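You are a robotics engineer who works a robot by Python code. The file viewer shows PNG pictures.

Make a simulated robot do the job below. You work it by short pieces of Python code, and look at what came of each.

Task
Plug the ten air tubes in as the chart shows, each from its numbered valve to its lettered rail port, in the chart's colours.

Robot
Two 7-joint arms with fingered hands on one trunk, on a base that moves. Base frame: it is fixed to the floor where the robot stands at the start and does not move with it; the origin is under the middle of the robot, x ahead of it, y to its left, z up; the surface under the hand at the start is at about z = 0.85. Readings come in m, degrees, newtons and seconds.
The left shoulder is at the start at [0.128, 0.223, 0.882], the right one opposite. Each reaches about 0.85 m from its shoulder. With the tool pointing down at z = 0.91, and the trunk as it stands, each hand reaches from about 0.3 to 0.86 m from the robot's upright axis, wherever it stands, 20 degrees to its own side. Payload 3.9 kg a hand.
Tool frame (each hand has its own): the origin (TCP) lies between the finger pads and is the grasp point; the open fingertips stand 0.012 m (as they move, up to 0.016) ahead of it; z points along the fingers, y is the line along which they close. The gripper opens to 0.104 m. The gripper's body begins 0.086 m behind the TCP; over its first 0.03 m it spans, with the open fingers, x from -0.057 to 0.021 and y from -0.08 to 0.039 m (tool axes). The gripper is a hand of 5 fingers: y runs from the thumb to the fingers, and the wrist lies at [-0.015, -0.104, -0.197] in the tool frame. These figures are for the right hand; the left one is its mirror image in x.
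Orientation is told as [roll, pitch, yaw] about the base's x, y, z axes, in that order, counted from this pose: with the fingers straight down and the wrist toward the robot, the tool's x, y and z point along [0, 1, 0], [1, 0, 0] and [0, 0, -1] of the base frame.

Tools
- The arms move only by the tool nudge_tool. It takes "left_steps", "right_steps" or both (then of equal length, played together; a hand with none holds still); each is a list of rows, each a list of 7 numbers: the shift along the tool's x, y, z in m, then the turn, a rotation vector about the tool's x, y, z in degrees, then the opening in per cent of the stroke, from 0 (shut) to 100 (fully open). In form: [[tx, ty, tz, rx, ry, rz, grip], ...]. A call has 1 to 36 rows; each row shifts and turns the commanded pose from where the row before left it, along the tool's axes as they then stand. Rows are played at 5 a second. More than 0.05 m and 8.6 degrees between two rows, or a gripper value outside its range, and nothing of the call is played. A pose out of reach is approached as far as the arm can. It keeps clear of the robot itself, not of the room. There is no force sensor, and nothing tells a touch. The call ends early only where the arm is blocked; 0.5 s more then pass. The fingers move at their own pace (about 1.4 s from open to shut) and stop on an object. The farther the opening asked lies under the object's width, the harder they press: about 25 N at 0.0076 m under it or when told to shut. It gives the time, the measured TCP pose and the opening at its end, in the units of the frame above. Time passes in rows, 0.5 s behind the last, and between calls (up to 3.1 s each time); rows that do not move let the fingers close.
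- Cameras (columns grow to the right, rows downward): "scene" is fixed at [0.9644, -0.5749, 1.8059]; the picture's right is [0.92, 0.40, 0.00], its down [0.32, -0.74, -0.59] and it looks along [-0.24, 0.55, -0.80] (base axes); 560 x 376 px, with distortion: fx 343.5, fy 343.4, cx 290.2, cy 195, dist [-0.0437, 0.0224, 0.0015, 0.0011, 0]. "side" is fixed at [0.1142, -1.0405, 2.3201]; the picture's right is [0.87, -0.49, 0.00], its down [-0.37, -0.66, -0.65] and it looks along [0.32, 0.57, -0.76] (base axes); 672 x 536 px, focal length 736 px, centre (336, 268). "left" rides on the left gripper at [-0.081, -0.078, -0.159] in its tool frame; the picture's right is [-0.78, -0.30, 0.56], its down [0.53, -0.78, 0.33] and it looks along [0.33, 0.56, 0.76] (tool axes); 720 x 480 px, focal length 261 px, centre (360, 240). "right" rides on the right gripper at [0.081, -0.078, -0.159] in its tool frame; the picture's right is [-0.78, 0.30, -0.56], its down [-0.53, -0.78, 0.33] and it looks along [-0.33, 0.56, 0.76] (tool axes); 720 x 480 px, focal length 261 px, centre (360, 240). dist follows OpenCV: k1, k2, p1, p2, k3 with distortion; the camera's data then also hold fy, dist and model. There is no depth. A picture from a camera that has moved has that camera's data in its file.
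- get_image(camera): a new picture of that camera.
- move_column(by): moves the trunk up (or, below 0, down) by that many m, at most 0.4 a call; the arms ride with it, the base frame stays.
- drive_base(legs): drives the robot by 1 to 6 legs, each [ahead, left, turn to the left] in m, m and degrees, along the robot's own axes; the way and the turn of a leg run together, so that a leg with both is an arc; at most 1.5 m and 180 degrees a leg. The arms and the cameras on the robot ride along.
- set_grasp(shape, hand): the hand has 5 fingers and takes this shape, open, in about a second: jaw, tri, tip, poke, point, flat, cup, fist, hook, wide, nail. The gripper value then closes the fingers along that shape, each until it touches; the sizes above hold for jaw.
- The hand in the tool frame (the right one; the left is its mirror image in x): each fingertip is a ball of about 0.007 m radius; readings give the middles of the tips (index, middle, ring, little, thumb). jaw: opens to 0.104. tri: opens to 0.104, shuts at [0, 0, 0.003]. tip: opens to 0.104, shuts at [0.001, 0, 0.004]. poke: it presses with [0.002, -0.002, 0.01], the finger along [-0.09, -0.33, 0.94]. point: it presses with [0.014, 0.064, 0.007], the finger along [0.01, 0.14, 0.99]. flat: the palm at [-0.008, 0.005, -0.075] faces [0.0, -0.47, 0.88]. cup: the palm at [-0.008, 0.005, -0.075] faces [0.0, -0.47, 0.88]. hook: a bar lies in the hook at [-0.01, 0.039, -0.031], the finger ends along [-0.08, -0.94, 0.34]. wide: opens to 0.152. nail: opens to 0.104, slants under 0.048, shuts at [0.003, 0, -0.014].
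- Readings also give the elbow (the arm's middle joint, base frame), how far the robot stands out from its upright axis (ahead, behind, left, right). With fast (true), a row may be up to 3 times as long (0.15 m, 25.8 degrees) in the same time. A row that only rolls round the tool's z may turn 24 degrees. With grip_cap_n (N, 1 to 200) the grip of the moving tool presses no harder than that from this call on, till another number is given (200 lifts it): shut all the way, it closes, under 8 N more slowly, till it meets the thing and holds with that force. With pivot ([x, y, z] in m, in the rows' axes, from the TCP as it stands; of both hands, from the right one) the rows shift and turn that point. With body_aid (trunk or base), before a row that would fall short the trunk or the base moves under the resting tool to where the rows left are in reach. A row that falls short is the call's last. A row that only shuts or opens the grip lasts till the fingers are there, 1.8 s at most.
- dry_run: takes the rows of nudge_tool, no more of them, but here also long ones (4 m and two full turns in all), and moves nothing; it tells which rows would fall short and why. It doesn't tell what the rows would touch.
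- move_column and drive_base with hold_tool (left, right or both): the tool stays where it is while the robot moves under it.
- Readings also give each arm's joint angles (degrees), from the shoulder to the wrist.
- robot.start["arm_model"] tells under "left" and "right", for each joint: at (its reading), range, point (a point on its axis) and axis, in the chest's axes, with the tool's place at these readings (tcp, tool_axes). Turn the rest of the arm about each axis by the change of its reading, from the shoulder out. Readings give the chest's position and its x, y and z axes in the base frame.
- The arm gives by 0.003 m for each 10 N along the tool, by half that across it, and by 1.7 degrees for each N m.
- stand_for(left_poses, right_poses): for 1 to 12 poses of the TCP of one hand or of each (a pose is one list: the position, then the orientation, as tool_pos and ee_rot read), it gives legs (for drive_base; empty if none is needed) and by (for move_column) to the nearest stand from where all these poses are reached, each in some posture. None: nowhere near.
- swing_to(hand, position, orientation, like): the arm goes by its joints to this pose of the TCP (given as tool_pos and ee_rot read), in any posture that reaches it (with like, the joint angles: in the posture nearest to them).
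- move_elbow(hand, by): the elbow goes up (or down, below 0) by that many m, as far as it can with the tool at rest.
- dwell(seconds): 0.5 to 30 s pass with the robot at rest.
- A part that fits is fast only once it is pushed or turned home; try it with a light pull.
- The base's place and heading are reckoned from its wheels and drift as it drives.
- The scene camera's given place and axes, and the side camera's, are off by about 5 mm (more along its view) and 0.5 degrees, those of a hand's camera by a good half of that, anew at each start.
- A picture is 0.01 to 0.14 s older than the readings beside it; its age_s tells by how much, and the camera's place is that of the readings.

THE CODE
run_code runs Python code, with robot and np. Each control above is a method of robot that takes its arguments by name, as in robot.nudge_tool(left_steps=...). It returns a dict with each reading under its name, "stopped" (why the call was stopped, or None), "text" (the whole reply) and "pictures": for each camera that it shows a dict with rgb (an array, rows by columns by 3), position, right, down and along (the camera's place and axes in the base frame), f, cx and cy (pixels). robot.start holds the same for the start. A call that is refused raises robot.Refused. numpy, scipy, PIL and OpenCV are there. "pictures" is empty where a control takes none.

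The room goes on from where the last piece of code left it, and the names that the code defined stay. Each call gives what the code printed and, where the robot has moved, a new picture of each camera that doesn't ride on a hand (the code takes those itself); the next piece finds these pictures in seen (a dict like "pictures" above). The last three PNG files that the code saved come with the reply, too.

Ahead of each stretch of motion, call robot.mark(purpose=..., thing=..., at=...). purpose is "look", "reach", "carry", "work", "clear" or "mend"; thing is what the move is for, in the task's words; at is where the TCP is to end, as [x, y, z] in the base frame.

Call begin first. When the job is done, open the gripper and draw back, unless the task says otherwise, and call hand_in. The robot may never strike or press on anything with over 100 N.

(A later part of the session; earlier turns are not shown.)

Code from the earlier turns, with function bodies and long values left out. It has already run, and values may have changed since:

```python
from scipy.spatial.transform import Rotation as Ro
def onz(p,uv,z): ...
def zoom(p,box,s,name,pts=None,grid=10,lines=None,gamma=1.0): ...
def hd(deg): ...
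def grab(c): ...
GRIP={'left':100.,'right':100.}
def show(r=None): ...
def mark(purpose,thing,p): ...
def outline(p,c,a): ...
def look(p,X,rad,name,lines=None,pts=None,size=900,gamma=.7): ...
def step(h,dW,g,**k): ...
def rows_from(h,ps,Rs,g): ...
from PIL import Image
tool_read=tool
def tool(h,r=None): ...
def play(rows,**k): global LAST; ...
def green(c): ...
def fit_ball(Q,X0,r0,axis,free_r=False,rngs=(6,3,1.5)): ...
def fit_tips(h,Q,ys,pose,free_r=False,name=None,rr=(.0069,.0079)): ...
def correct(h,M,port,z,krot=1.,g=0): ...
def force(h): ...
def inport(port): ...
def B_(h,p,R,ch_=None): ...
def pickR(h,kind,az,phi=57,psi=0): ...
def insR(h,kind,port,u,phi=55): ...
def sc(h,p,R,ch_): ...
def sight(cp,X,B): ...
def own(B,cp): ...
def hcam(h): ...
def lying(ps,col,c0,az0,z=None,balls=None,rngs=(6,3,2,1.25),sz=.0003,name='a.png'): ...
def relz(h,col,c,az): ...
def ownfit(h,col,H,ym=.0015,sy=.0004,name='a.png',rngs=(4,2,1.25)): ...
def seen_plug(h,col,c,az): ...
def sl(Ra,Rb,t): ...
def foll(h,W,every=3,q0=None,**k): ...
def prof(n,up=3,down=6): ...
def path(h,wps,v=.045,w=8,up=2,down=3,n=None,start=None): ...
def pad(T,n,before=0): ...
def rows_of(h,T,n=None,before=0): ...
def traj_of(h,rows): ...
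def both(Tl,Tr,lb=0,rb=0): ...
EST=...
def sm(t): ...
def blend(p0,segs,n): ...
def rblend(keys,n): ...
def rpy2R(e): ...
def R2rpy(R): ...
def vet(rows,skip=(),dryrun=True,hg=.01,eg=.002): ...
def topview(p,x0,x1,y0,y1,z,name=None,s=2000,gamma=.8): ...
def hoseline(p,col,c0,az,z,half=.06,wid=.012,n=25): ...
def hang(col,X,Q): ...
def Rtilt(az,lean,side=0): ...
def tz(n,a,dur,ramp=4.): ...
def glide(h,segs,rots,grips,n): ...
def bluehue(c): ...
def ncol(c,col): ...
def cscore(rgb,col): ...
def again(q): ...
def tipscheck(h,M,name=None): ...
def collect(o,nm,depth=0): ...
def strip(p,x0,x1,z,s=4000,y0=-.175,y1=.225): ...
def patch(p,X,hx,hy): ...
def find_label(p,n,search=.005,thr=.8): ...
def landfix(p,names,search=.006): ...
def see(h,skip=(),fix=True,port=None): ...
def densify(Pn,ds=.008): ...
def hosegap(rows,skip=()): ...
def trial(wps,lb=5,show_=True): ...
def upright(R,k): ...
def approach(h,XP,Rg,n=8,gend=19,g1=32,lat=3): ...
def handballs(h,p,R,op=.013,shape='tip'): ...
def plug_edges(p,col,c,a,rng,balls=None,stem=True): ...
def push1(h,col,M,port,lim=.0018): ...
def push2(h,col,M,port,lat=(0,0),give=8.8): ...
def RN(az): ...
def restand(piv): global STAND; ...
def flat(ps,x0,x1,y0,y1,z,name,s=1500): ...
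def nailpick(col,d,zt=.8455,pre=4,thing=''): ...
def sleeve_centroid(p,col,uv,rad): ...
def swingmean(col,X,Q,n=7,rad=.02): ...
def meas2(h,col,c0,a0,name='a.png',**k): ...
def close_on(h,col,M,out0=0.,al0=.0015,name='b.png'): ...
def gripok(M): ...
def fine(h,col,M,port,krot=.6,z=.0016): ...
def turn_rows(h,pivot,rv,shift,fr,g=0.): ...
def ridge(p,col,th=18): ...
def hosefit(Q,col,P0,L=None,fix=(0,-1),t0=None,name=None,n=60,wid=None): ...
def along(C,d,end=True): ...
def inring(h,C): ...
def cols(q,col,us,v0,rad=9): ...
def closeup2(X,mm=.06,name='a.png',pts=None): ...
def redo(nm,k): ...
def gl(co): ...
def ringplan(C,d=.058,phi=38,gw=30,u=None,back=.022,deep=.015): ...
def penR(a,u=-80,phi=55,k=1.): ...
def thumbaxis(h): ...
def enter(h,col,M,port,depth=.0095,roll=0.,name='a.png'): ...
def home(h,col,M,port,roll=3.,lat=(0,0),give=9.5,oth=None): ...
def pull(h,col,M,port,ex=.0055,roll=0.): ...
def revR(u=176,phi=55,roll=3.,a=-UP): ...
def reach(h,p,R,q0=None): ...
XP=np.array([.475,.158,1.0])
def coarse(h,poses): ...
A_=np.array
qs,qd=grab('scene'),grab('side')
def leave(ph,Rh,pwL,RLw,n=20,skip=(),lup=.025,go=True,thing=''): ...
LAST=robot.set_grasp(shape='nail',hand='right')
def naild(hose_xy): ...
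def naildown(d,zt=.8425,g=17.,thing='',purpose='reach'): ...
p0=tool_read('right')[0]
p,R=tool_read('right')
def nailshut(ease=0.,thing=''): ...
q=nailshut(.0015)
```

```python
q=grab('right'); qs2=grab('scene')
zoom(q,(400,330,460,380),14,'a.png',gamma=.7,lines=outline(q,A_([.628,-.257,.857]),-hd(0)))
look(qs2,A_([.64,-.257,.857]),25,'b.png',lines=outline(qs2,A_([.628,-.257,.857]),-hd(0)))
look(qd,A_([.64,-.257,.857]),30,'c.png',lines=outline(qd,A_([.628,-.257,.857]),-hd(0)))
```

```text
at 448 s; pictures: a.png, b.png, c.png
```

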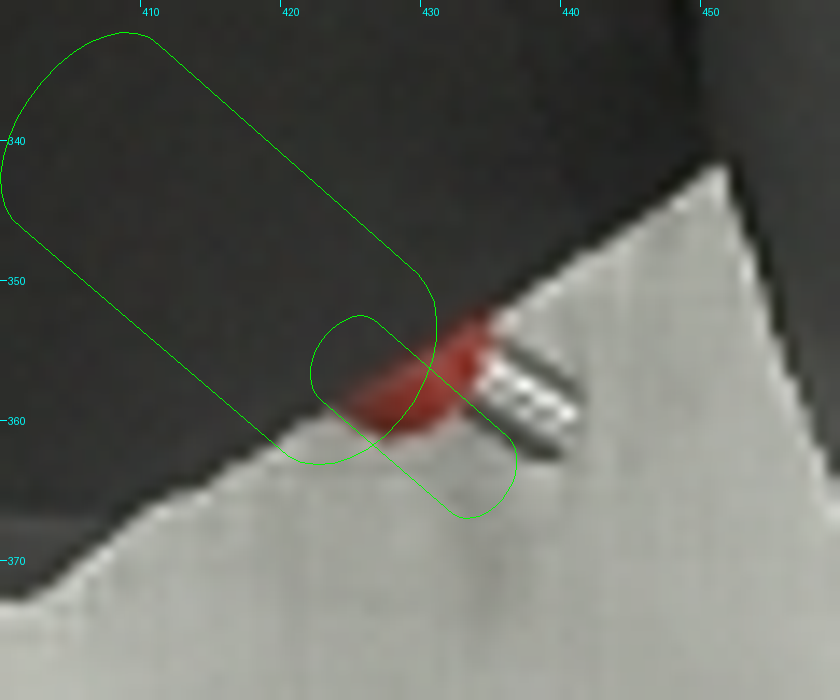

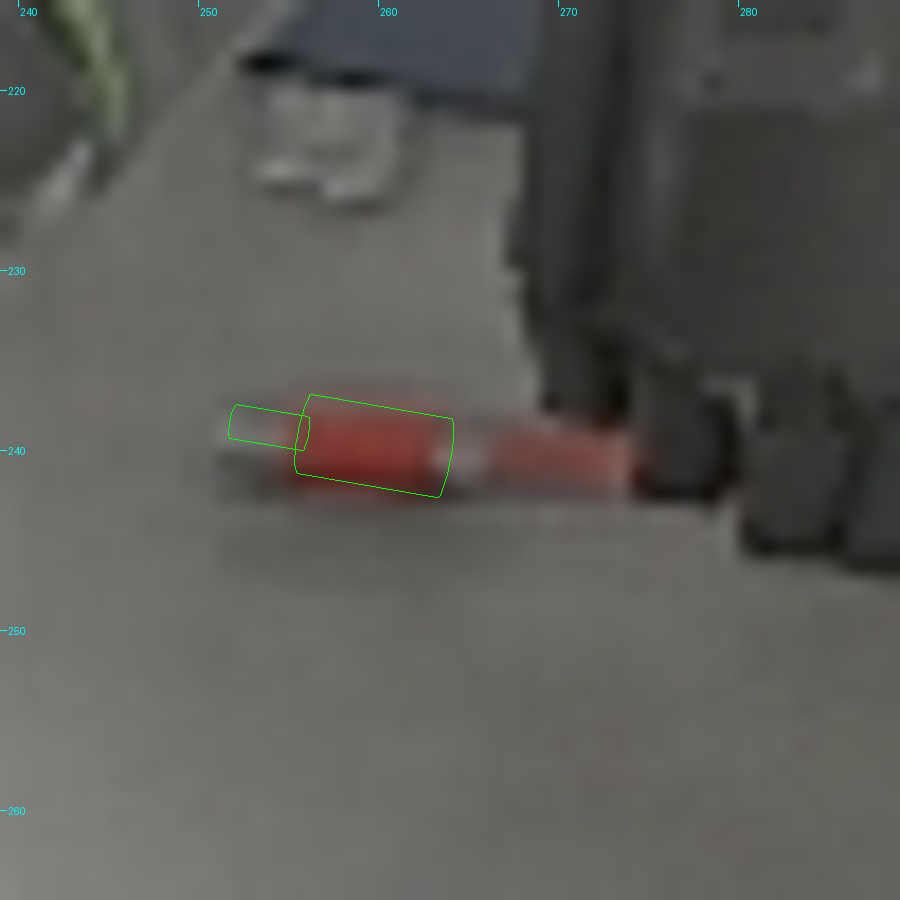

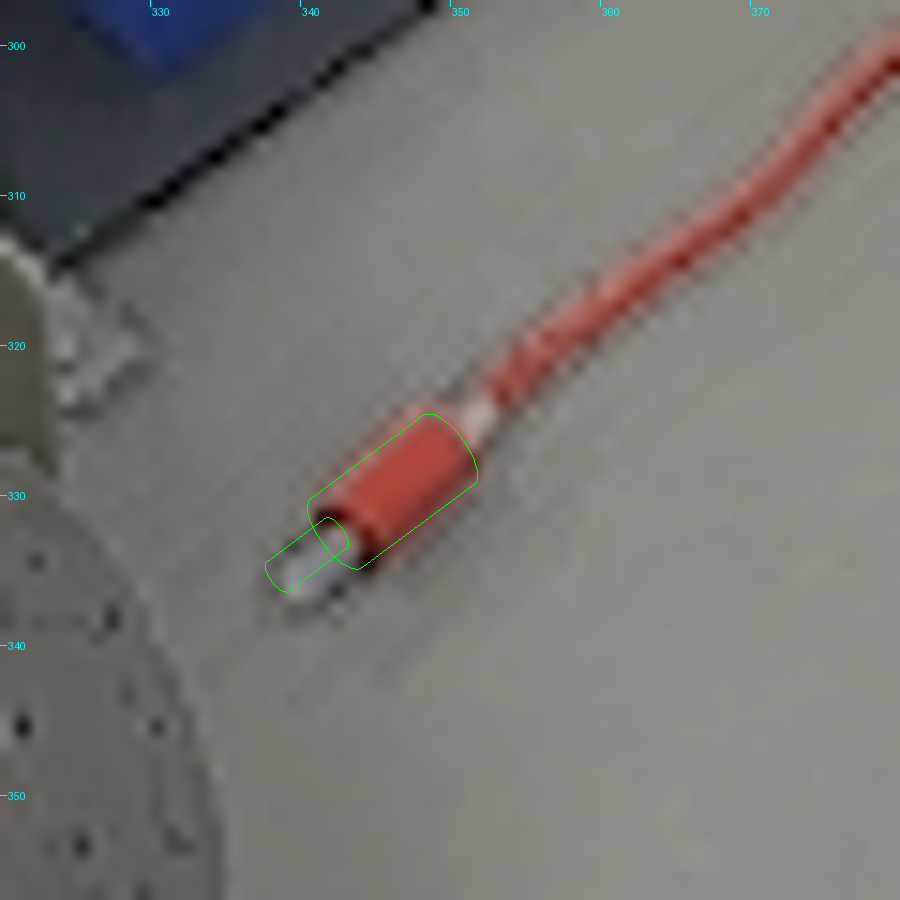

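```python
EST['right']=None; pa,Ra=tool('right'); pe=A_([.655,-.2575,.874]); n=5
rows={'right':glide('right',[(pe-pa,0,n,2.5)],[(RN(12),0,n,2.5)],[(1,17),(n,17)],n)}
if vet(rows):
    mark('mend','red tube, hose next to its plug',pe); play(rows); EST['right']=None; show()
    q=grab('right'); p,R=tool_read('right'); look(q,p+R@[0,0,.0],60,'a.png',size=900,gamma=.7,lines=outline(q,A_([.627,-.261,.857]),-hd(6)))
    for z in(.8525,.856): print(z,hoseline(q,'R',A_([.657,-.257]),8,z,half=.04,wid=.02,n=9).round(4).tolist())
```

```text
5 rows; hands gap 0.294 at 4 env {'right': (0.01, 4)}
  right margin 1.0 joint 6 jump 5.0 min|q6| 112.0 err 0.0001 end [43, 55, -66, 104, 44, -114, 151] row max 0.021 0.6
left: p [0.4327 0.164  1.0321] open 0.0432 q [21.9, 51.9, -30.7, 123.8, 98.1, -53.3, -107.6] elbow [0.01  0.366 1.08 ]
right: p [ 0.656  -0.259   0.8749] open 0.0188 q [40.4, 54.5, -61.6, 104.3, 42.8, -115.7, 149.7] elbow [ 0.521 -0.443  1.121]
t 449.8 stopped None chest z 1.2702
0.8525 [[-0.04, -0.0008, 0.0137], [-0.01, 0.0017, 0.005], [0.0, 0.0032, 0.0054], [0.01, 0.0033, 0.005], [0.02, 0.0027, 0.0046], [0.03, 0.0023, 0.005], [0.04, 0.0014, 0.005]]
0.856 [[-0.04, 0.0004, 0.0129], [-0.03, -0.003, 0.005], [0.0, 0.0048, 0.005], [0.01, 0.005, 0.005], [0.02, 0.0043, 0.0046], [0.03, 0.0039, 0.005], [0.04, 0.003, 0.005]]
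at 450 s; pictures: scene, side, a.png
```

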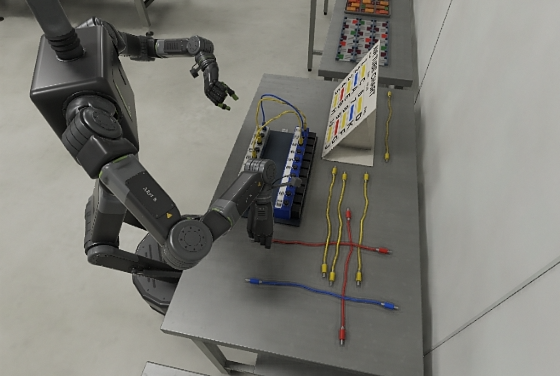

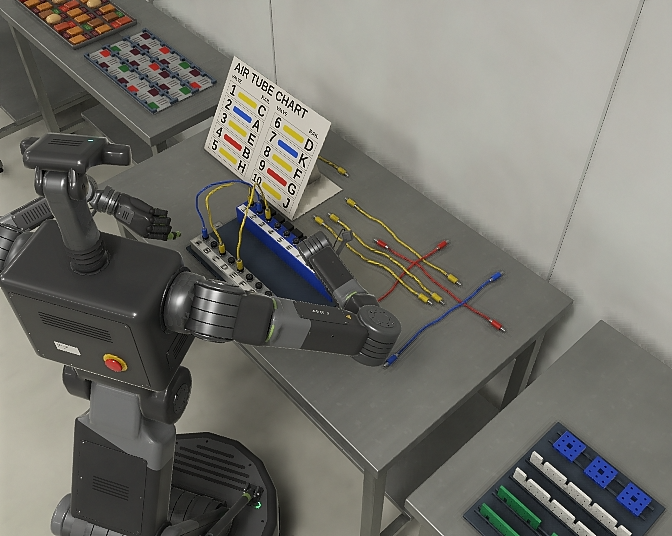

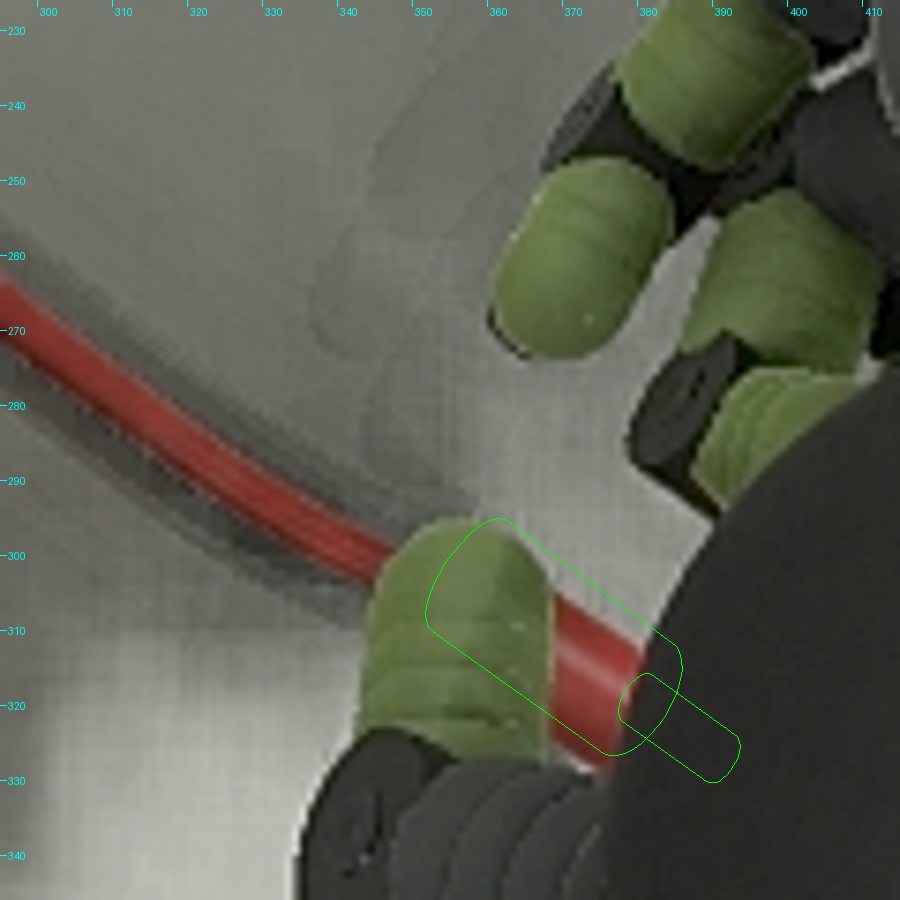

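```python
def nailgo(d,zt=.8450,thing='',purpose='reach',lift=3):
    h='right'; pt,Rt=tool(h); dz=zt-pt[2]; pre=4 if pt[2]>.885 else 0; n=pre+4
    fr=np.linspace(0,max(0,(pt[2]-.875)/-dz),pre+1)[1:]; f0=fr[-1] if pre else 0; fr=np.r_[fr,f0+(1-f0)*np.array([.38,.72,.92,1])]
    ps=pt+np.outer(np.minimum(1,(np.arange(n)+1)/max(2,pre)),np.r_[d,0])+np.outer(fr,[0,0,dz])
    mark(purpose,thing,ps[-1]); r=rows_from(h,ps,[Rt]*n,17.); g=[0,0,0,0,0,0]; t0=LAST['t']
    play({h:r+[g+[17.],g+[0.]]+[step(h,(0,0,.008),0)]*lift},grip_cap_n=5); print('took',LAST['t']-t0,np.array(LAST['right_fingertips'])[[0,4]].tolist(),tool_read(h)[0].round(4))
    q=grab(h); p,R=tool_read(h); look(q,p+R@[0,0,-.012],60,'a.png',size=800,gamma=.7); return q
q=nailgo(A_([0,.0045]),thing='red tube, hose next to its plug',purpose='mend')
```

```text
took 3.3000000000000114 [[0.0043, 0.0059, -0.0124], [0.0031, -0.0106, -0.0152]] [ 0.6553 -0.2534  0.8674]
at 453 s; pictures: scene, side, a.png
```

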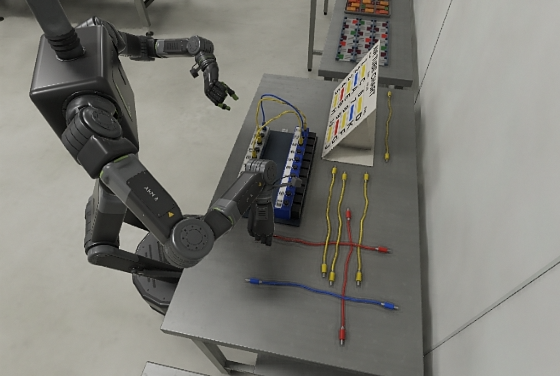

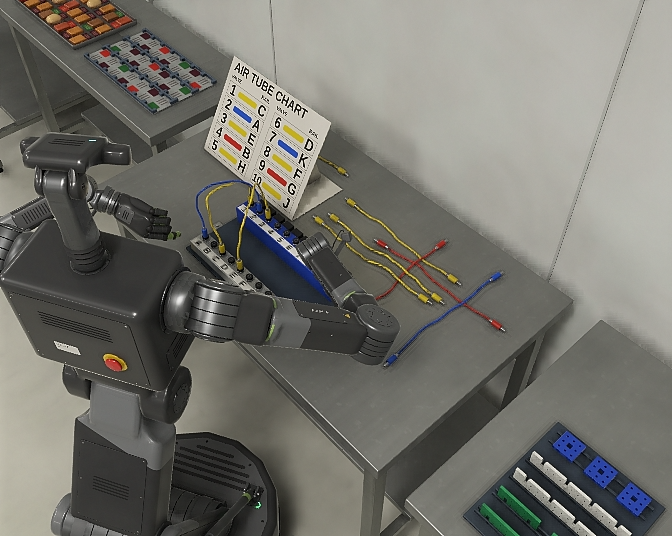

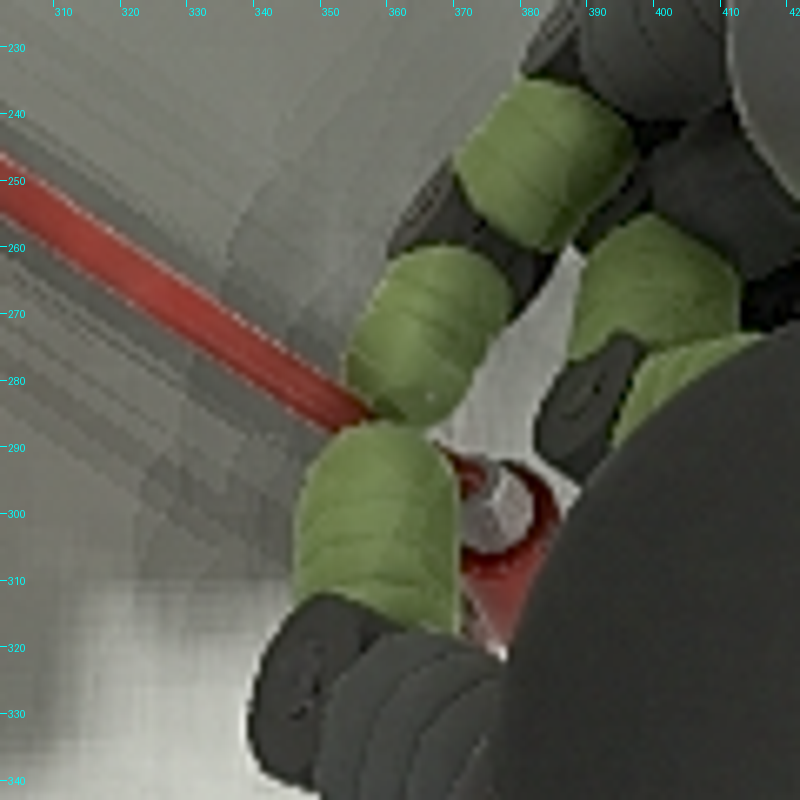

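```python
EST['right']=None; HOLD=XP+[.051,-.044,.315]
alts=[[(A_([.62,-.256,.885]),RN(45)),(A_([.575,-.26,.89]),Rtilt(90,5)),(A_([.52,-.265,.905]),Rtilt(128,15)),(A_([.46,-.27,.945]),Rtilt(145,25)),(A_([.52,-.26,1.05]),Rtilt(145,25)),(A_([.63,-.245,1.16]),Rtilt(140,22)),(A_([.67,-.2,1.26]),Rtilt(140,22)),(A_([.60,-.10,1.31]),Rtilt(140,22)),(A_([.535,-.01,1.315]),Rtilt(140,20)),(HOLD,Rtilt(140,20))],
      [(A_([.62,-.256,.885]),RN(45)),(A_([.575,-.265,.89]),Rtilt(90,0)),(A_([.53,-.28,.905]),Rtilt(130,5)),(A_([.48,-.30,.945]),Rtilt(155,10)),(A_([.55,-.28,1.05]),Rtilt(160,15)),(A_([.65,-.25,1.16]),Rtilt(150,20)),(A_([.68,-.2,1.26]),Rtilt(140,22)),(A_([.60,-.10,1.31]),Rtilt(140,22)),(A_([.535,-.01,1.315]),Rtilt(140,20)),(HOLD,Rtilt(140,20))]]
for alt in alts:
    coarse('right',alt); q0=LAST['right_joint angles']
    for p_,R_ in alt:
        r_=reach('right',p_,R_,q0); q0=r_[0]; print('  ',p_.round(2),r_)
```

```text
['right hand would fall short: row 9, 10 (row 9: joint 2, 7 at its end (1 is at the shoulder); short by 0.076 m and 2.0 degrees; another posture of the arm reaches the last pose; with body_aid the robot looks for a place from which the rows are in reach)']
   [ 0.62 -0.26  0.88] ([40, 64, -71, 123, 31, -104, 132], 0.0, 11)
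   [ 0.57 -0.26  0.89] ([34, 85, -81, 137, 9, -66, 111], 0.0001, 7)
   [ 0.52 -0.26  0.9 ] ([29, 102, -83, 134, -2, -15, 96], 0.0, 10)
   [ 0.46 -0.27  0.94] ([18, 110, -75, 134, -1, 10, 90], 0.0, 10)
   [ 0.52 -0.26  1.05] ([10, 126, -50, 132, 2, 24, 107], 0.0001, 12)
   [ 0.63 -0.24  1.16] ([1, 137, -29, 114, 7, 38, 124], 0.0, 10)
   [ 0.67 -0.2   1.26] ([-5, 146, -16, 100, 11, 50, 135], 0.0, 1)
   [ 0.6  -0.1   1.31] ([0, 146, 5, 109, -4, 43, 166], 0.0, 1)
   [ 0.54 -0.01  1.32] ([-4, 146, 18, 117, -3, 33, 171], 0.0415, 1)
   [0.53 0.11 1.32] ([-24, 146, 35, 111, -4, 21, 171], 0.0945, 1)
['right hand would fall short: row 9, 10 (row 9: joint 2, 7 at its end (1 is at the shoulder); short by 0.076 m and 2.0 degrees; another posture of the arm reaches the last pose; with body_aid the robot looks for a place from which the rows are in reach)']
   [ 0.62 -0.26  0.88] ([40, 64, -71, 123, 31, -104, 132], 0.0, 11)
   [ 0.57 -0.26  0.89] ([36, 83, -81, 137, 11, -72, 107], 0.0, 7)
   [ 0.53 -0.28  0.9 ] ([31, 102, -84, 136, 2, -24, 85], 0.0, 8)
   [ 0.48 -0.3   0.94] ([12, 115, -69, 136, 7, 6, 68], 0.0, 8)
   [ 0.55 -0.28  1.05] ([-4, 133, -41, 126, 13, 31, 84], 0.0, 14)
   [ 0.65 -0.25  1.16] ([-11, 144, -28, 106, 22, 49, 104], 0.0, 3)
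   [ 0.68 -0.2   1.26] ([-7, 146, -16, 98, 12, 51, 134], 0.0, 1)
   [ 0.6  -0.1   1.31] ([0, 146, 5, 109, -4, 43, 166], 0.0, 1)
   [ 0.54 -0.01  1.32] ([-4, 146, 18, 117, -3, 33, 171], 0.0415, 1)
   [0.53 0.11 1.32] ([-24, 146, 35, 111, -4, 21, 171], 0.0945, 1)
at 453 s; pictures: scene, side
```

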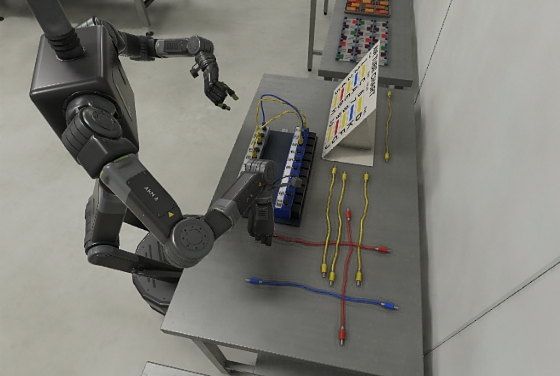

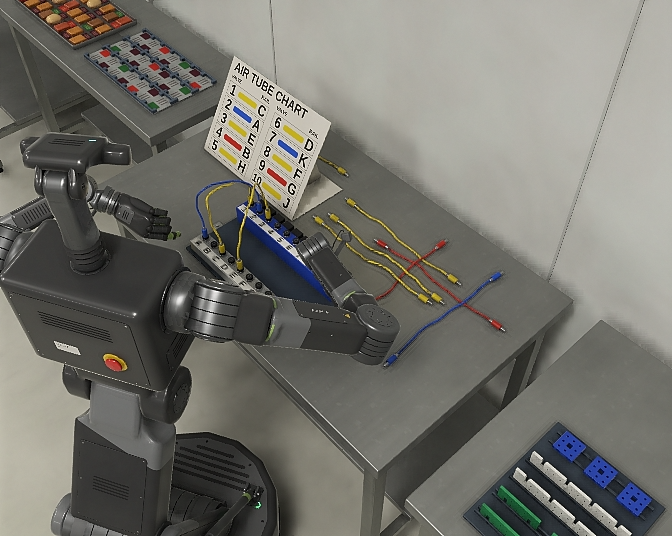

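```python
def coarse(h,poses,quiet=False):
    p,R=tool(h); r=[]
    for a,B in poses: r.append([*map(float,R.T@(a-p)),*map(float,np.degrees(Ro.from_matrix(R.T@B).as_rotvec())),0.]); p,R=a,B
    t=robot.dry_run(**{h+'_steps':r})['text']; L=[l for l in t.split('\n') if 'fingertips' not in l]
    if not quiet: print(L)
    return 'every row is in reach' in t,L[0][:130]
tail=[(A_([.64,-.24,1.10]),Rtilt(100,10)),(A_([.67,-.21,1.22]),Rtilt(135,22)),(A_([.61,-.10,1.30]),Rtilt(140,22)),(A_([.535,-.01,1.315]),Rtilt(140,20)),(HOLD,Rtilt(140,20))]
pa,Ra=tool('right')
for (x,y,z) in[(.47,-.27,.92),(.48,-.33,.92),(.50,-.38,.92),(.48,-.22,.93),(.49,-.27,.99)]:
    for az,ln in[(10,0),(25,0),(10,-15),(30,-15),(45,-20),(10,15)]:
        P2=A_([x,y,z]); R2_=Rtilt(az,ln); seq=[((pa+P2)/2,sl(Ra,R2_,.5)),(P2,R2_),(A_([.58,(y-.24)/2,(z+1.1)/2-.01]),RN(52))]+tail
        ok,t=coarse('right',seq,True); print((x,y,z),az,ln,'OK' if ok else t[28:])
```

```text
(0.47, -0.27, 0.92) 10 0  row 2, 3, 4 (row 2: joint 6, 7 at its end (1 is at the shoulder); short by 0.098 m and 1.0 degrees; a
(0.47, -0.27, 0.92) 25 0  row 2, 3, 4 (row 2: joint 6, 7 at its end (1 is at the shoulder); short by 0.062 m and 4.0 degrees; a
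(0.47, -0.27, 0.92) 10 -15  row 2, 3, 4 (row 2: joint 6, 7 at its end (1 is at the shoulder); short by 0.06 m and 5.0 degrees; an
(0.47, -0.27, 0.92) 30 -15  row 4 (row 4: joint 4 at its end (1 is at the shoulder); short by 0.098 m and 41.0 degrees; another p
(0.47, -0.27, 0.92) 45 -20  row 4 (row 4: joint 4 at its end (1 is at the shoulder); short by 0.098 m and 41.0 degrees; another p
(0.47, -0.27, 0.92) 10 15  row 1, 2, 3, 4 (row 1: joint 6, 7 at its end (1 is at the shoulder); short by 0.02 m and 2.0 degrees;
(0.48, -0.33, 0.92) 10 0  row 2, 3, 4, 5, 6, 7, 8 (row 2: joint 6, 7 at its end (1 is at the shoulder); short by 0.06 m and 0.0
(0.48, -0.33, 0.92) 25 0  row 2, 3, 4, 5, 6, 7, 8 (row 2: joint 4, 6 at its end (1 is at the shoulder); short by 0.019 m and 1.
(0.48, -0.33, 0.92) 10 -15  row 3, 4 (row 3: joint 4 at its end (1 is at the shoulder); short by 0.011 m and 4.0 degrees; another
(0.48, -0.33, 0.92) 30 -15  row 3, 4 (row 3: joint 4 at its end (1 is at the shoulder); short by 0.044 m and 9.0 degrees; another
(0.48, -0.33, 0.92) 45 -20  row 3, 4, 5 (row 3: joint 4, 6 at its end (1 is at the shoulder); short by 0.089 m and 14.0 degrees; 
(0.48, -0.33, 0.92) 10 15  row 2, 3, 4, 5, 6, 7, 8 (row 2: joint 6, 7 at its end (1 is at the shoulder); short by 0.096 m and 8.
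(0.5, -0.38, 0.92) 10 0  row 3, 4, 5, 6, 7, 8 (row 3: joint 4 at its end (1 is at the shoulder); short by 0.088 m and 28.0 deg
(0.5, -0.38, 0.92) 25 0  row 2, 3, 4, 5, 6, 7, 8 (row 2: joint 4 at its end (1 is at the shoulder); short by 0.01 m and 1.0 de
(0.5, -0.38, 0.92) 10 -15  row 3, 4 (row 3: joint 4 at its end (1 is at the shoulder); short by 0.021 m and 8.0 degrees; another
(0.5, -0.38, 0.92) 30 -15  row 3, 4 (row 3: joint 4 at its end (1 is at the shoulder); short by 0.055 m and 12.0 degrees; anothe
(0.5, -0.38, 0.92) 45 -20  row 3, 4, 5 (row 3: joint 4 at its end (1 is at the shoulder); short by 0.077 m and 12.0 degrees; ano
(0.5, -0.38, 0.92) 10 15  row 2, 3, 4, 5, 6, 7, 8 (row 2: joint 4, 7 at its end (1 is at the shoulder); short by 0.022 m and 2.
(0.48, -0.22, 0.93) 10 0  row 1, 2, 3 (row 1: joint 6, 7 at its end (1 is at the shoulder); short by 0.011 m and 0.0 degrees; a
(0.48, -0.22, 0.93) 25 0  row 2, 3 (row 2: joint 6, 7 at its end (1 is at the shoulder); short by 0.08 m and 5.0 degrees; anoth
(0.48, -0.22, 0.93) 10 -15  row 2, 3 (row 2: joint 6, 7 at its end (1 is at the shoulder); short by 0.073 m and 6.0 degrees; anot
(0.48, -0.22, 0.93) 30 -15  row 2 (row 2: joint 6, 7 at its end (1 is at the shoulder); short by 0.013 m and 1.0 degrees; another
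(0.48, -0.22, 0.93) 45 -20 OK
(0.48, -0.22, 0.93) 10 15  row 1, 2, 3 (row 1: joint 6, 7 at its end (1 is at the shoulder); short by 0.026 m and 2.0 degrees; a
(0.49, -0.27, 0.99) 10 0  row 2, 3, 4 (row 2: joint 6, 7 at its end (1 is at the shoulder); short by 0.104 m and 1.0 degrees; a
(0.49, -0.27, 0.99) 25 0  row 2, 3, 4 (row 2: joint 6, 7 at its end (1 is at the shoulder); short by 0.065 m and 4.0 degrees; a
(0.49, -0.27, 0.99) 10 -15  row 2, 3, 4 (row 2: joint 6, 7 at its end (1 is at the shoulder); short by 0.058 m and 3.0 degrees; a
(0.49, -0.27, 0.99) 30 -15  row 4 (row 4: joint 4 at its end (1 is at the shoulder); short by 0.089 m and 49.0 degrees; another p
(0.49, -0.27, 0.99) 45 -20  row 3, 4 (row 3: joint 4 at its end (1 is at the shoulder); short by 0.066 m and 14.0 degrees; anothe
(0.49, -0.27, 0.99) 10 15  row 1, 2, 3, 4 (row 1: joint 6, 7 at its end (1 is at the shoulder); short by 0.024 m and 2.0 degrees
at 453 s; pictures: scene, side
```

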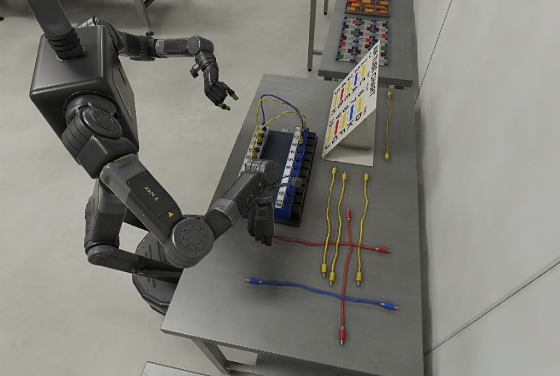

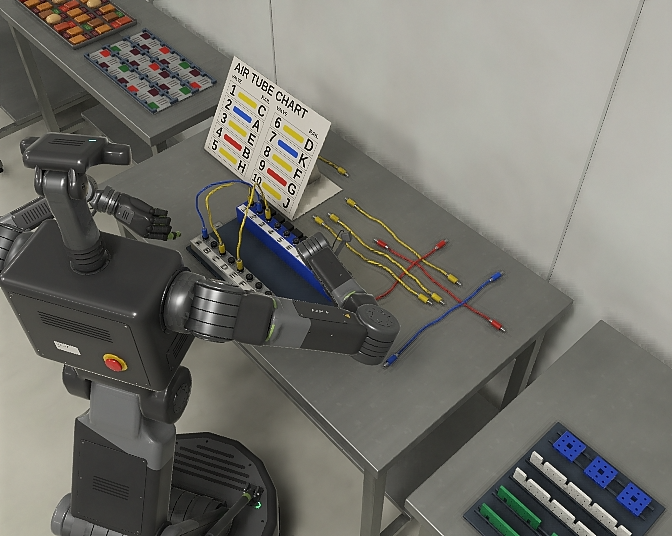

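```python
tail=[(A_([.58,-.24,1.0]),Rtilt(58,-16)),(A_([.675,-.235,1.10]),Rtilt(92,-3)),(A_([.70,-.215,1.22]),Rtilt(132,18)),(A_([.62,-.11,1.30]),Rtilt(140,22)),(A_([.535,-.01,1.315]),Rtilt(140,20)),(HOLD,Rtilt(140,20))]
for P2,R2_ in[(A_([.45,-.245,.925]),Rtilt(42,-25)),(A_([.455,-.245,.925]),Rtilt(45,-22)),(A_([.44,-.245,.93]),Rtilt(45,-30))]:
    seq=[(A_([.56,-.25,.893]),sl(Ra,R2_,.55)),(P2,R2_)]+tail; coarse('right',seq)
P2,R2_=A_([.445,-.245,.928]),Rtilt(44,-28)
T_=path('right',[(A_([.57,-.25,.893]),sl(Ra,R2_,.5),0),(P2,R2_,0)],v=.024,w=6,up=3,down=3); rows={'right':rows_from('right',*T_)}; ok=vet(rows)
```

```text
['every row is in reach']
['every row is in reach']
['every row is in reach']
13 rows; hands gap 0.188 at 12 env {'right': (0.004, 0)}
  right margin -0.0 joint 6 jump 7.0 min|q6| 114.0 err 0.0002 end [78, 43, -116, 134, 78, -114, 165] row max 0.021 5.1
at 453 s; pictures: scene, side
```

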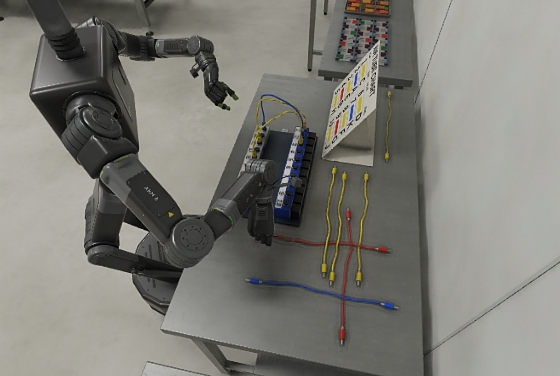

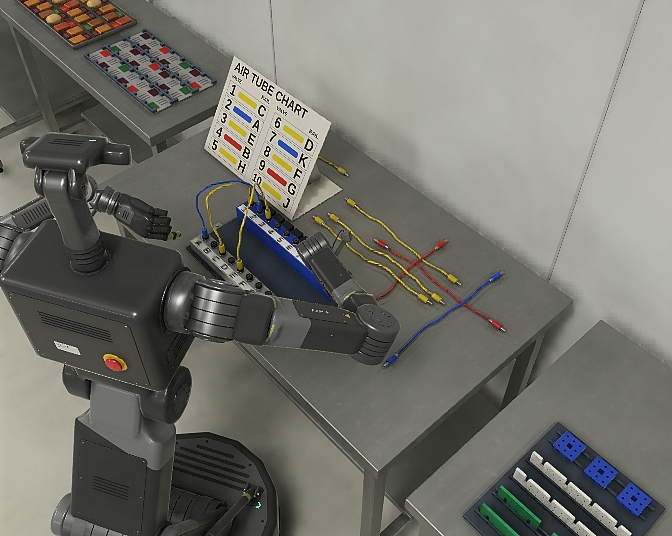

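```python
T_=path('right',[(A_([.638,-.253,.888]),sl(Ra,R2_,.1),0),(A_([.56,-.25,.903]),sl(Ra,R2_,.52),0),(P2,R2_,0)],v=.024,w=6,up=3,down=3); rows={'right':rows_from('right',*T_)}
if vet(rows):
    mark('carry','red tube, out from under the yellow tubes',P2); play(rows); EST['right']=None; show()
    q=grab('right'); qs,qd=grab('scene'),grab('side')
    ims=[look(q_,A_([.72,-.22,.86]),r_,None,size=800).resize((800,800)) for q_,r_ in((qs,95),(qd,110))]
    W_=Image.new('RGB',(1600,800)); [W_.paste(i,(800*j,0)) for j,i in enumerate(ims)]; W_.save('a.png'); Image.fromarray(q['rgb']).resize((1080,720),Image.LANCZOS).save('b.png'); print(np.array(LAST['right_fingertips'])[[0,4]].tolist())
```

```text
13 rows; hands gap 0.188 at 12 env {'right': (0.007, 0)}
  right margin -0.0 joint 6 jump 7.0 min|q6| 114.0 err 0.0002 end [78, 43, -116, 134, 78, -114, 165] row max 0.023 4.9
left: p [0.4312 0.1645 1.0327] open 0.0432 q [21.8, 51.9, -30.7, 123.9, 98.0, -53.3, -107.6] elbow [0.01  0.366 1.08 ]
right: p [ 0.4443 -0.2457  0.9278] open 0.0001 q [78.2, 43.4, -116.3, 134.6, 78.1, -113.9, 165.1] elbow [ 0.587 -0.348  1.21 ]
t 456.4 stopped None chest z 1.2685
[[0.0043, 0.0059, -0.0124], [0.0031, -0.0098, -0.0159]]
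at 457 s; pictures: scene, side, a.png, b.png
```

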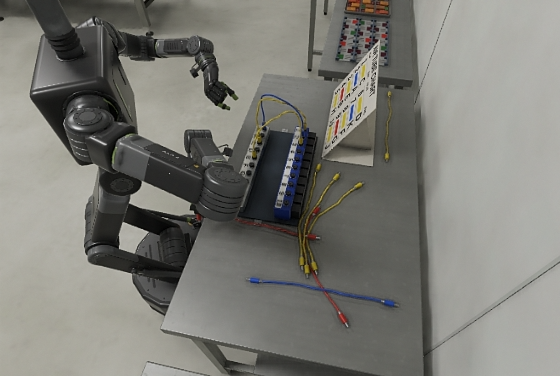

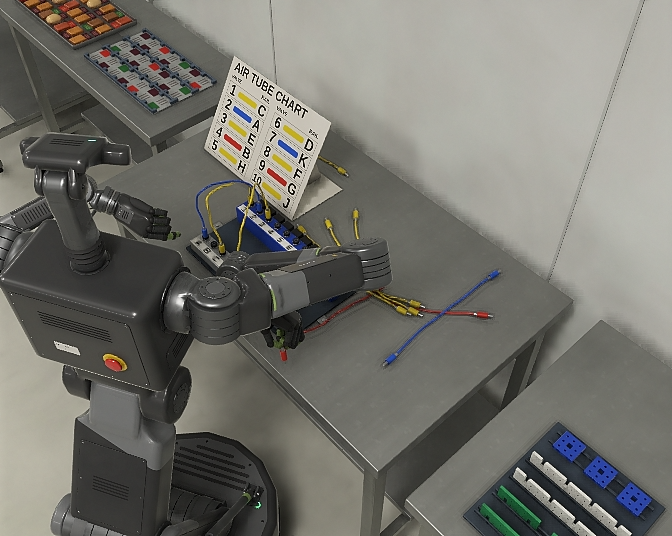

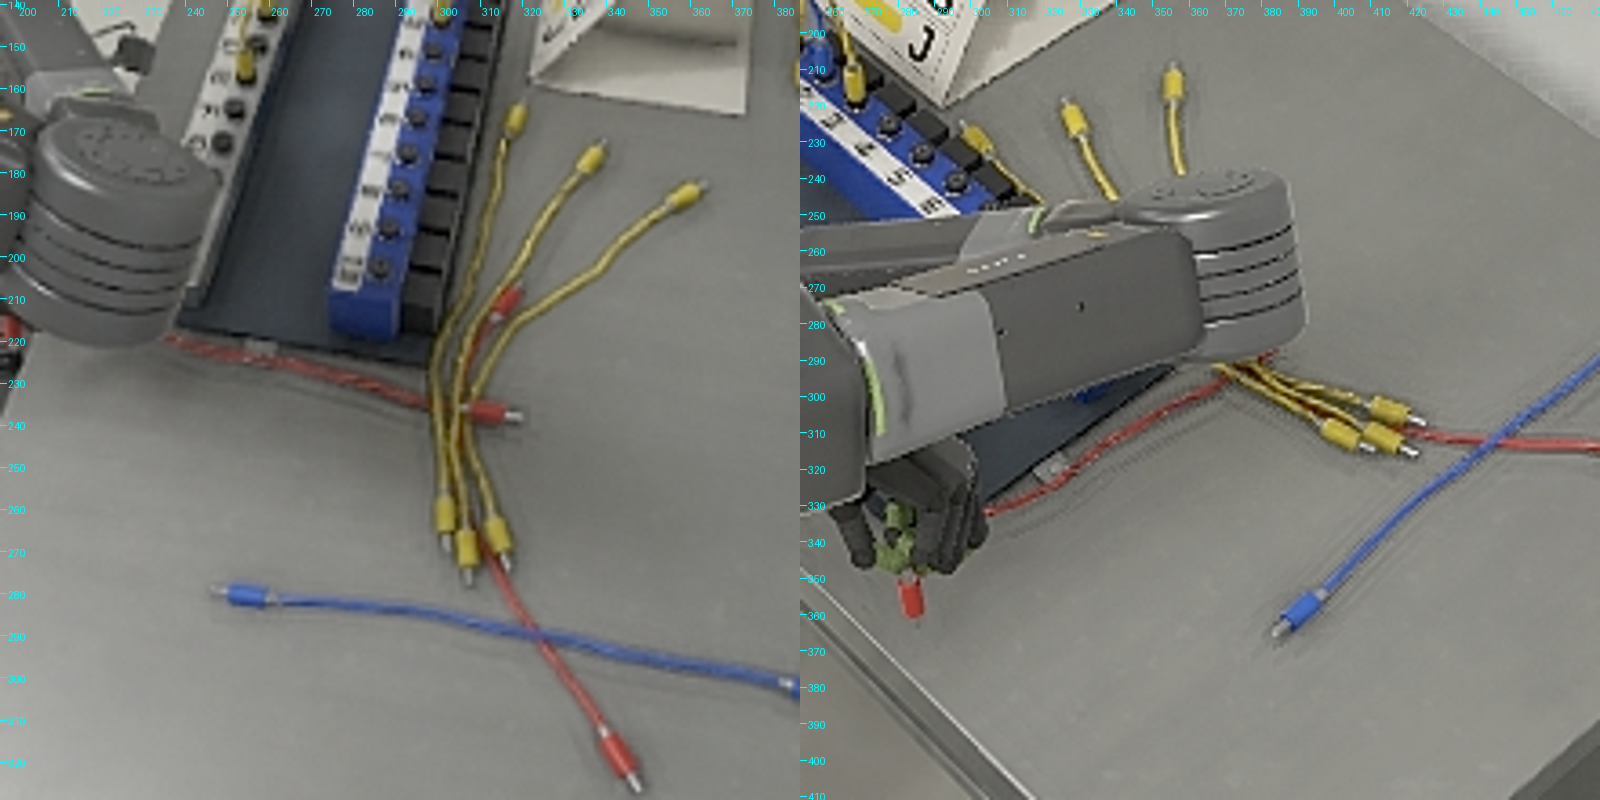

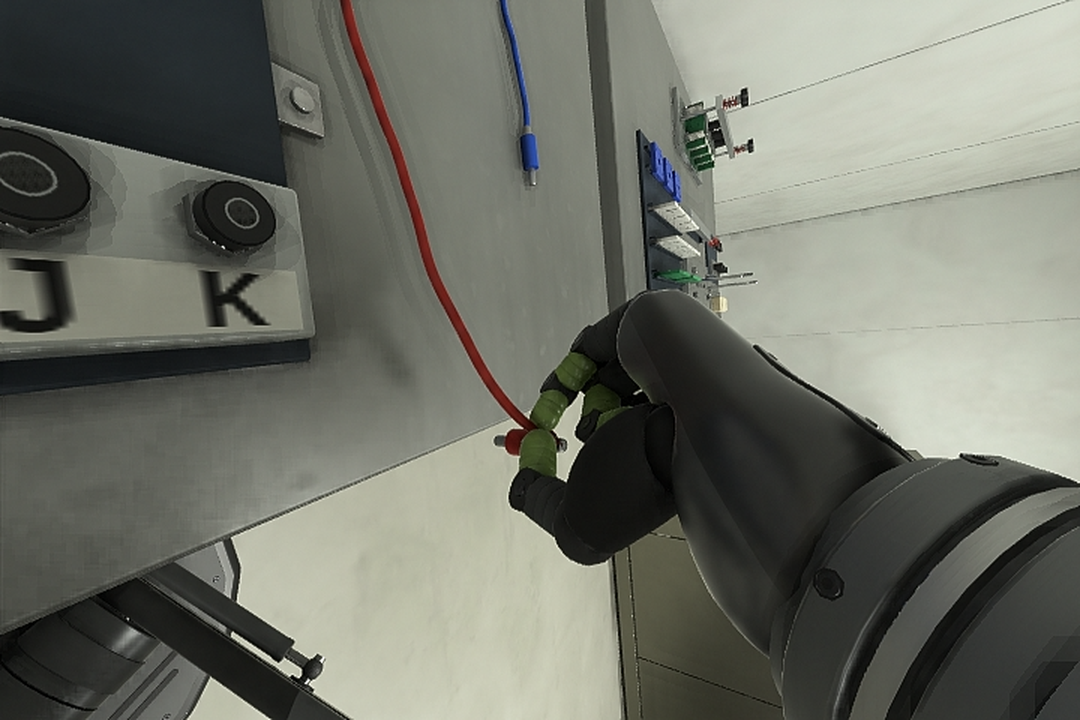

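```python
qs=grab('scene'); acc=np.mean([again(qs)['rgb'].astype(float) for i in range(6)],0); qs['rgb']=acc.astype(np.uint8)
zoom(qs,(280,195,340,285),13,'a.png',gamma=.8)
ql=see('left',fix=False); Image.fromarray(ql['rgb']).resize((1440,960),Image.LANCZOS).save('b.png')
for uv in[(311,237),(299,236),(299,262),(304,270),(312,266),(313,211),(316,168),(333,176),(357,185),(341,318),(252,280.5)]: print(uv,onz(qs,A_(uv,float),.857).round(3))
```

```text
(311, 237) [ 0.785 -0.217  0.857]
(299, 236) [ 0.747 -0.22   0.857]
(299, 262) [ 0.762 -0.309  0.857]
(304, 270) [ 0.781 -0.332  0.857]
(312, 266) [ 0.803 -0.314  0.857]
(313, 211) [ 0.776 -0.117  0.857]
(316, 168) [0.758 0.073 0.857]
(333, 176) [0.824 0.047 0.857]
(357, 185) [0.912 0.022 0.857]
(341, 318) [ 0.904 -0.452  0.857]
(252, 280.5) [ 0.638 -0.393  0.857]
at 457 s; pictures: a.png, b.png
```

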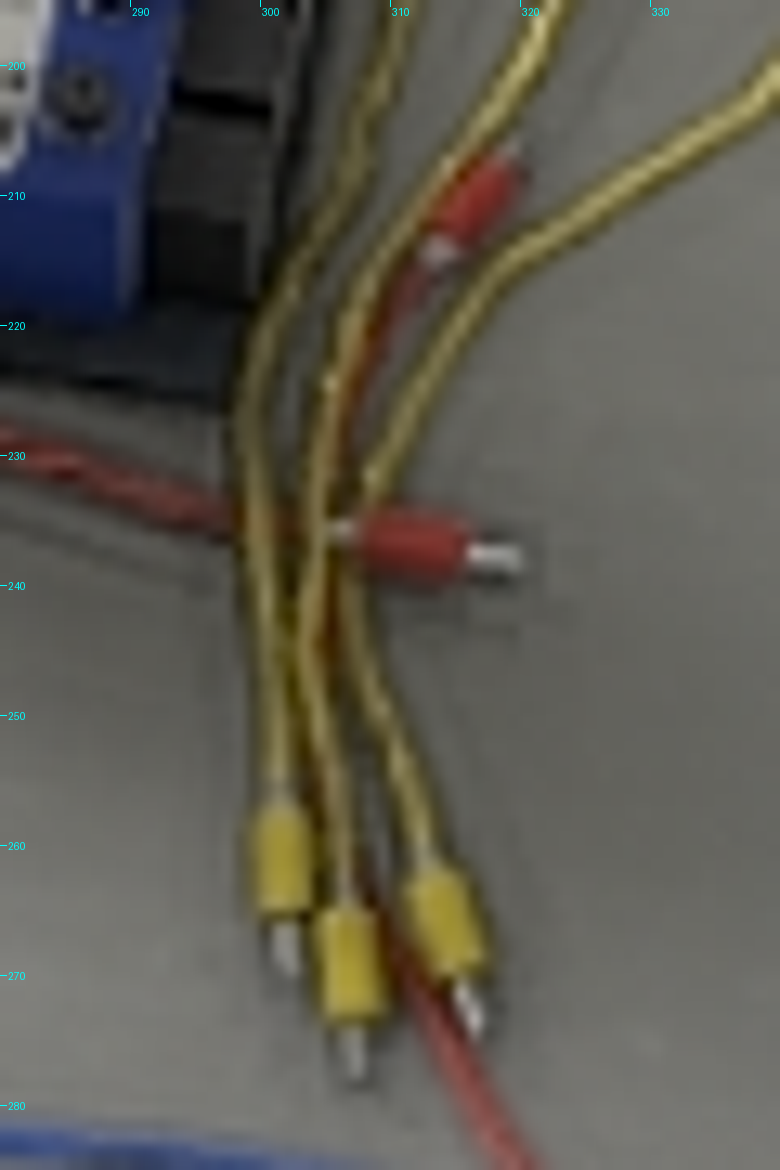

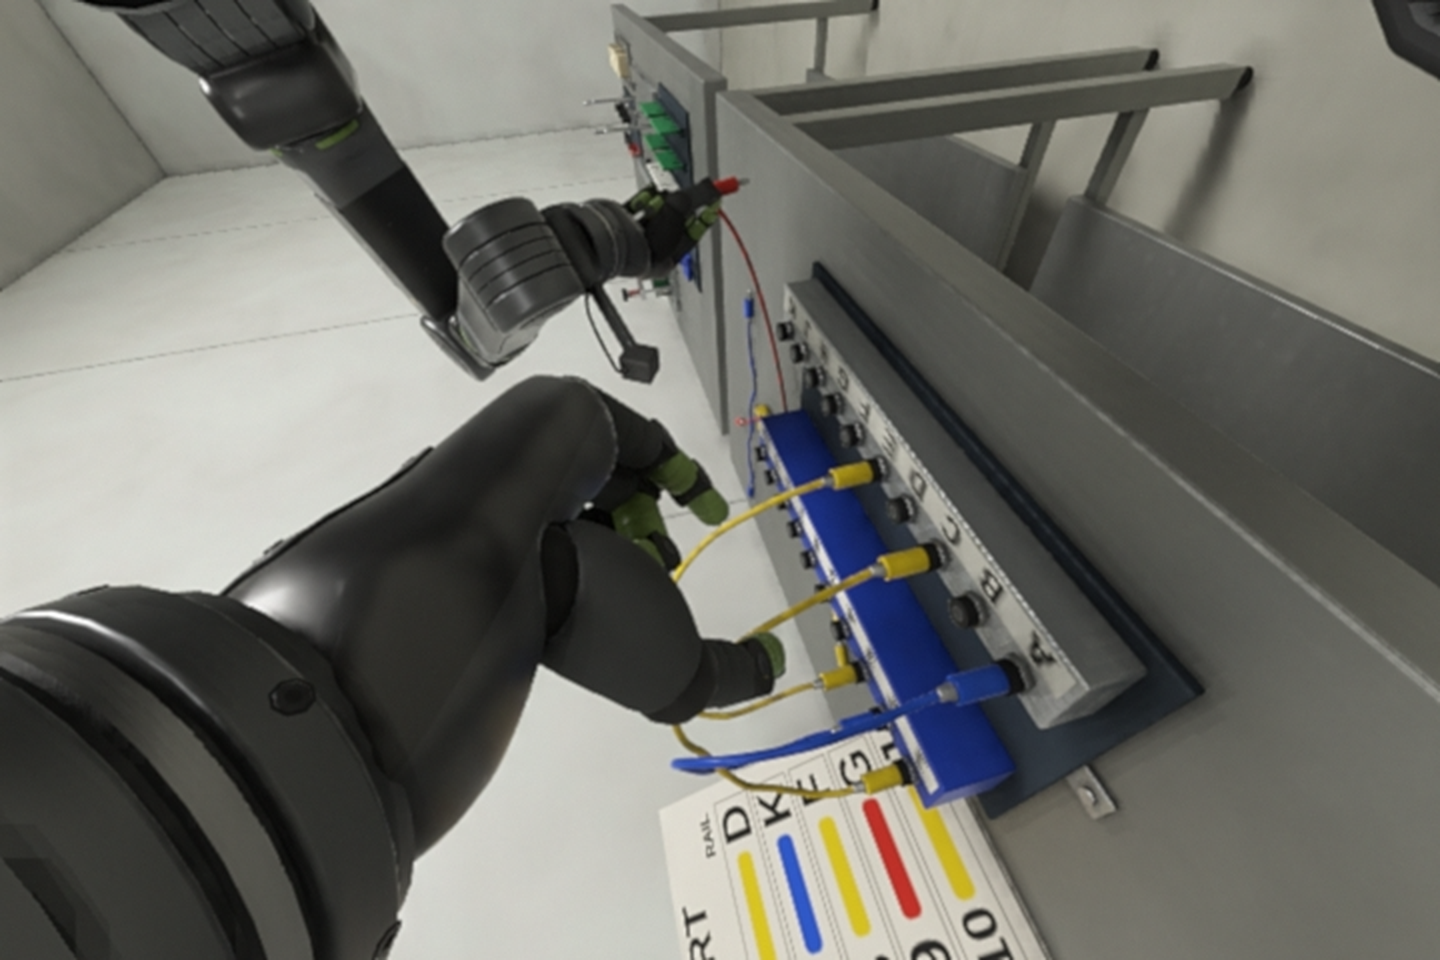

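```python
piv=A_([.766,-.218,.857]); EST['right']=None
def arcp(deg,r,y): return A_([piv[0]-r*np.cos(np.radians(deg)),y,piv[2]+r*np.sin(np.radians(deg))-.012])
wp=[(arcp(35,.322,-.24),Rtilt(52,-22),0),(arcp(60,.318,-.232),Rtilt(75,-12),0),(arcp(85,.322,-.225),Rtilt(105,0),0),(arcp(100,.345,-.22),Rtilt(125,8),0),(A_([.825,-.218,1.25]),Rtilt(132,12),0)]
print([w[0].round(3).tolist() for w in wp])
T_=path('right',wp,v=.035,w=7,up=3,down=4); rows={'right':rows_from('right',*T_)}; ok=vet(rows)
coarse('right',[w[:2] for w in wp]+tail[3:])
```

```text
[[0.502, -0.24, 1.03], [0.607, -0.232, 1.12], [0.738, -0.225, 1.166], [0.826, -0.22, 1.185], [0.825, -0.218, 1.25]]
21 rows; hands gap 0.188 at 0 env {'right': (0.071, 0)}
  right margin 1.0 joint 6 jump 15.0 min|q6| 62.0 err 0.0001 end [121, 65, -104, 69, 113, -72, -4] row max 0.035 6.6
['every row is in reach']
at 457 s; pictures: scene, side
```

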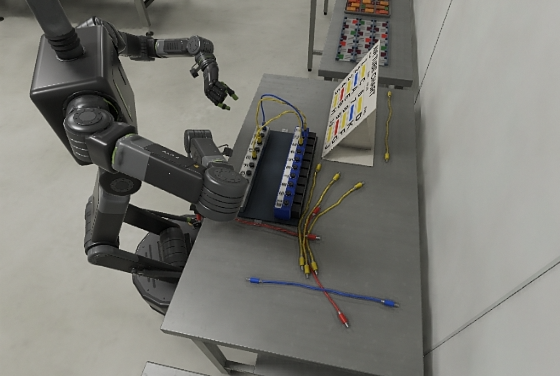

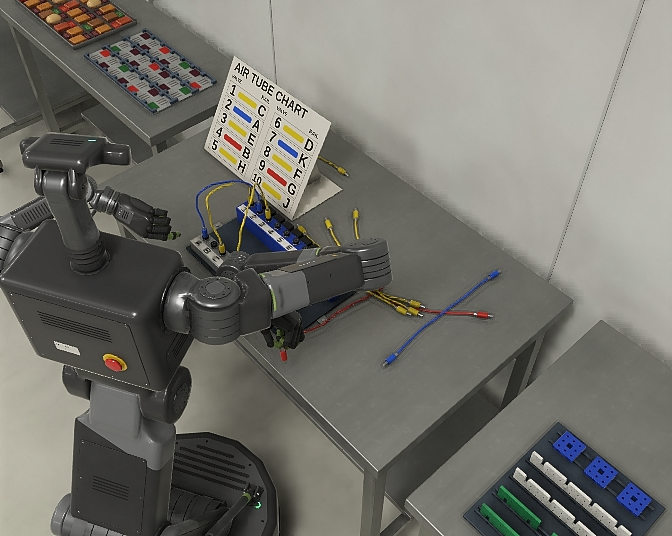

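```python
wp=[(arcp(35,.322,-.243),Rtilt(52,-22),0),(arcp(60,.316,-.248),Rtilt(75,-12),0),(arcp(85,.315,-.256),Rtilt(105,0),0),(arcp(102,.335,-.26),Rtilt(125,8),0),(A_([.845,-.26,1.245]),Rtilt(132,12),0)]
T_=path('right',wp,v=.035,w=7,up=3,down=5); rows={'right':rows_from('right',*T_)}
def fixedlook(X,r1=95,r2=110,name='a.png'):
    Q=[grab('scene'),grab('side')]; ims=[look(q_,X,r_,None,size=800).resize((800,800)) for q_,r_ in zip(Q,(r1,r2))]
    W_=Image.new('RGB',(1600,800)); [W_.paste(i,(800*j,0)) for j,i in enumerate(ims)]; W_.save(name); return Q
if vet(rows):
    mark('carry','red tube, off the table',wp[-1][0]); play(rows); EST['right']=None; show()
    Qf=fixedlook(A_([.78,-.2,.9]),80,95); q=grab('right'); Image.fromarray(q['rgb']).resize((1080,720),Image.LANCZOS).save('b.png'); print(np.array(LAST['right_fingertips'])[[0,4]].tolist())
```

```text
22 rows; hands gap 0.188 at 0 env {'right': (0.071, 0)}
  right margin 1.0 joint 6 jump 15.0 min|q6| 61.0 err 0.0002 end [122, 65, -108, 61, 117, -74, -14] row max 0.036 6.5
left: p [0.4317 0.164  1.0325] open 0.0433 q [22.4, 52.0, -30.6, 124.2, 98.2, -53.5, -106.9] elbow [0.012 0.367 1.078]
right: p [ 0.8436 -0.2612  1.2465] open 0.0001 q [124.5, 65.2, -109.5, 61.6, 117.1, -74.1, -13.0] elbow [ 0.533 -0.474  1.347]
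t 462.3 stopped None chest z 1.2632
[[0.0043, 0.0059, -0.0124], [0.0031, -0.0098, -0.0159]]
at 463 s; pictures: scene, side, a.png, b.png
```

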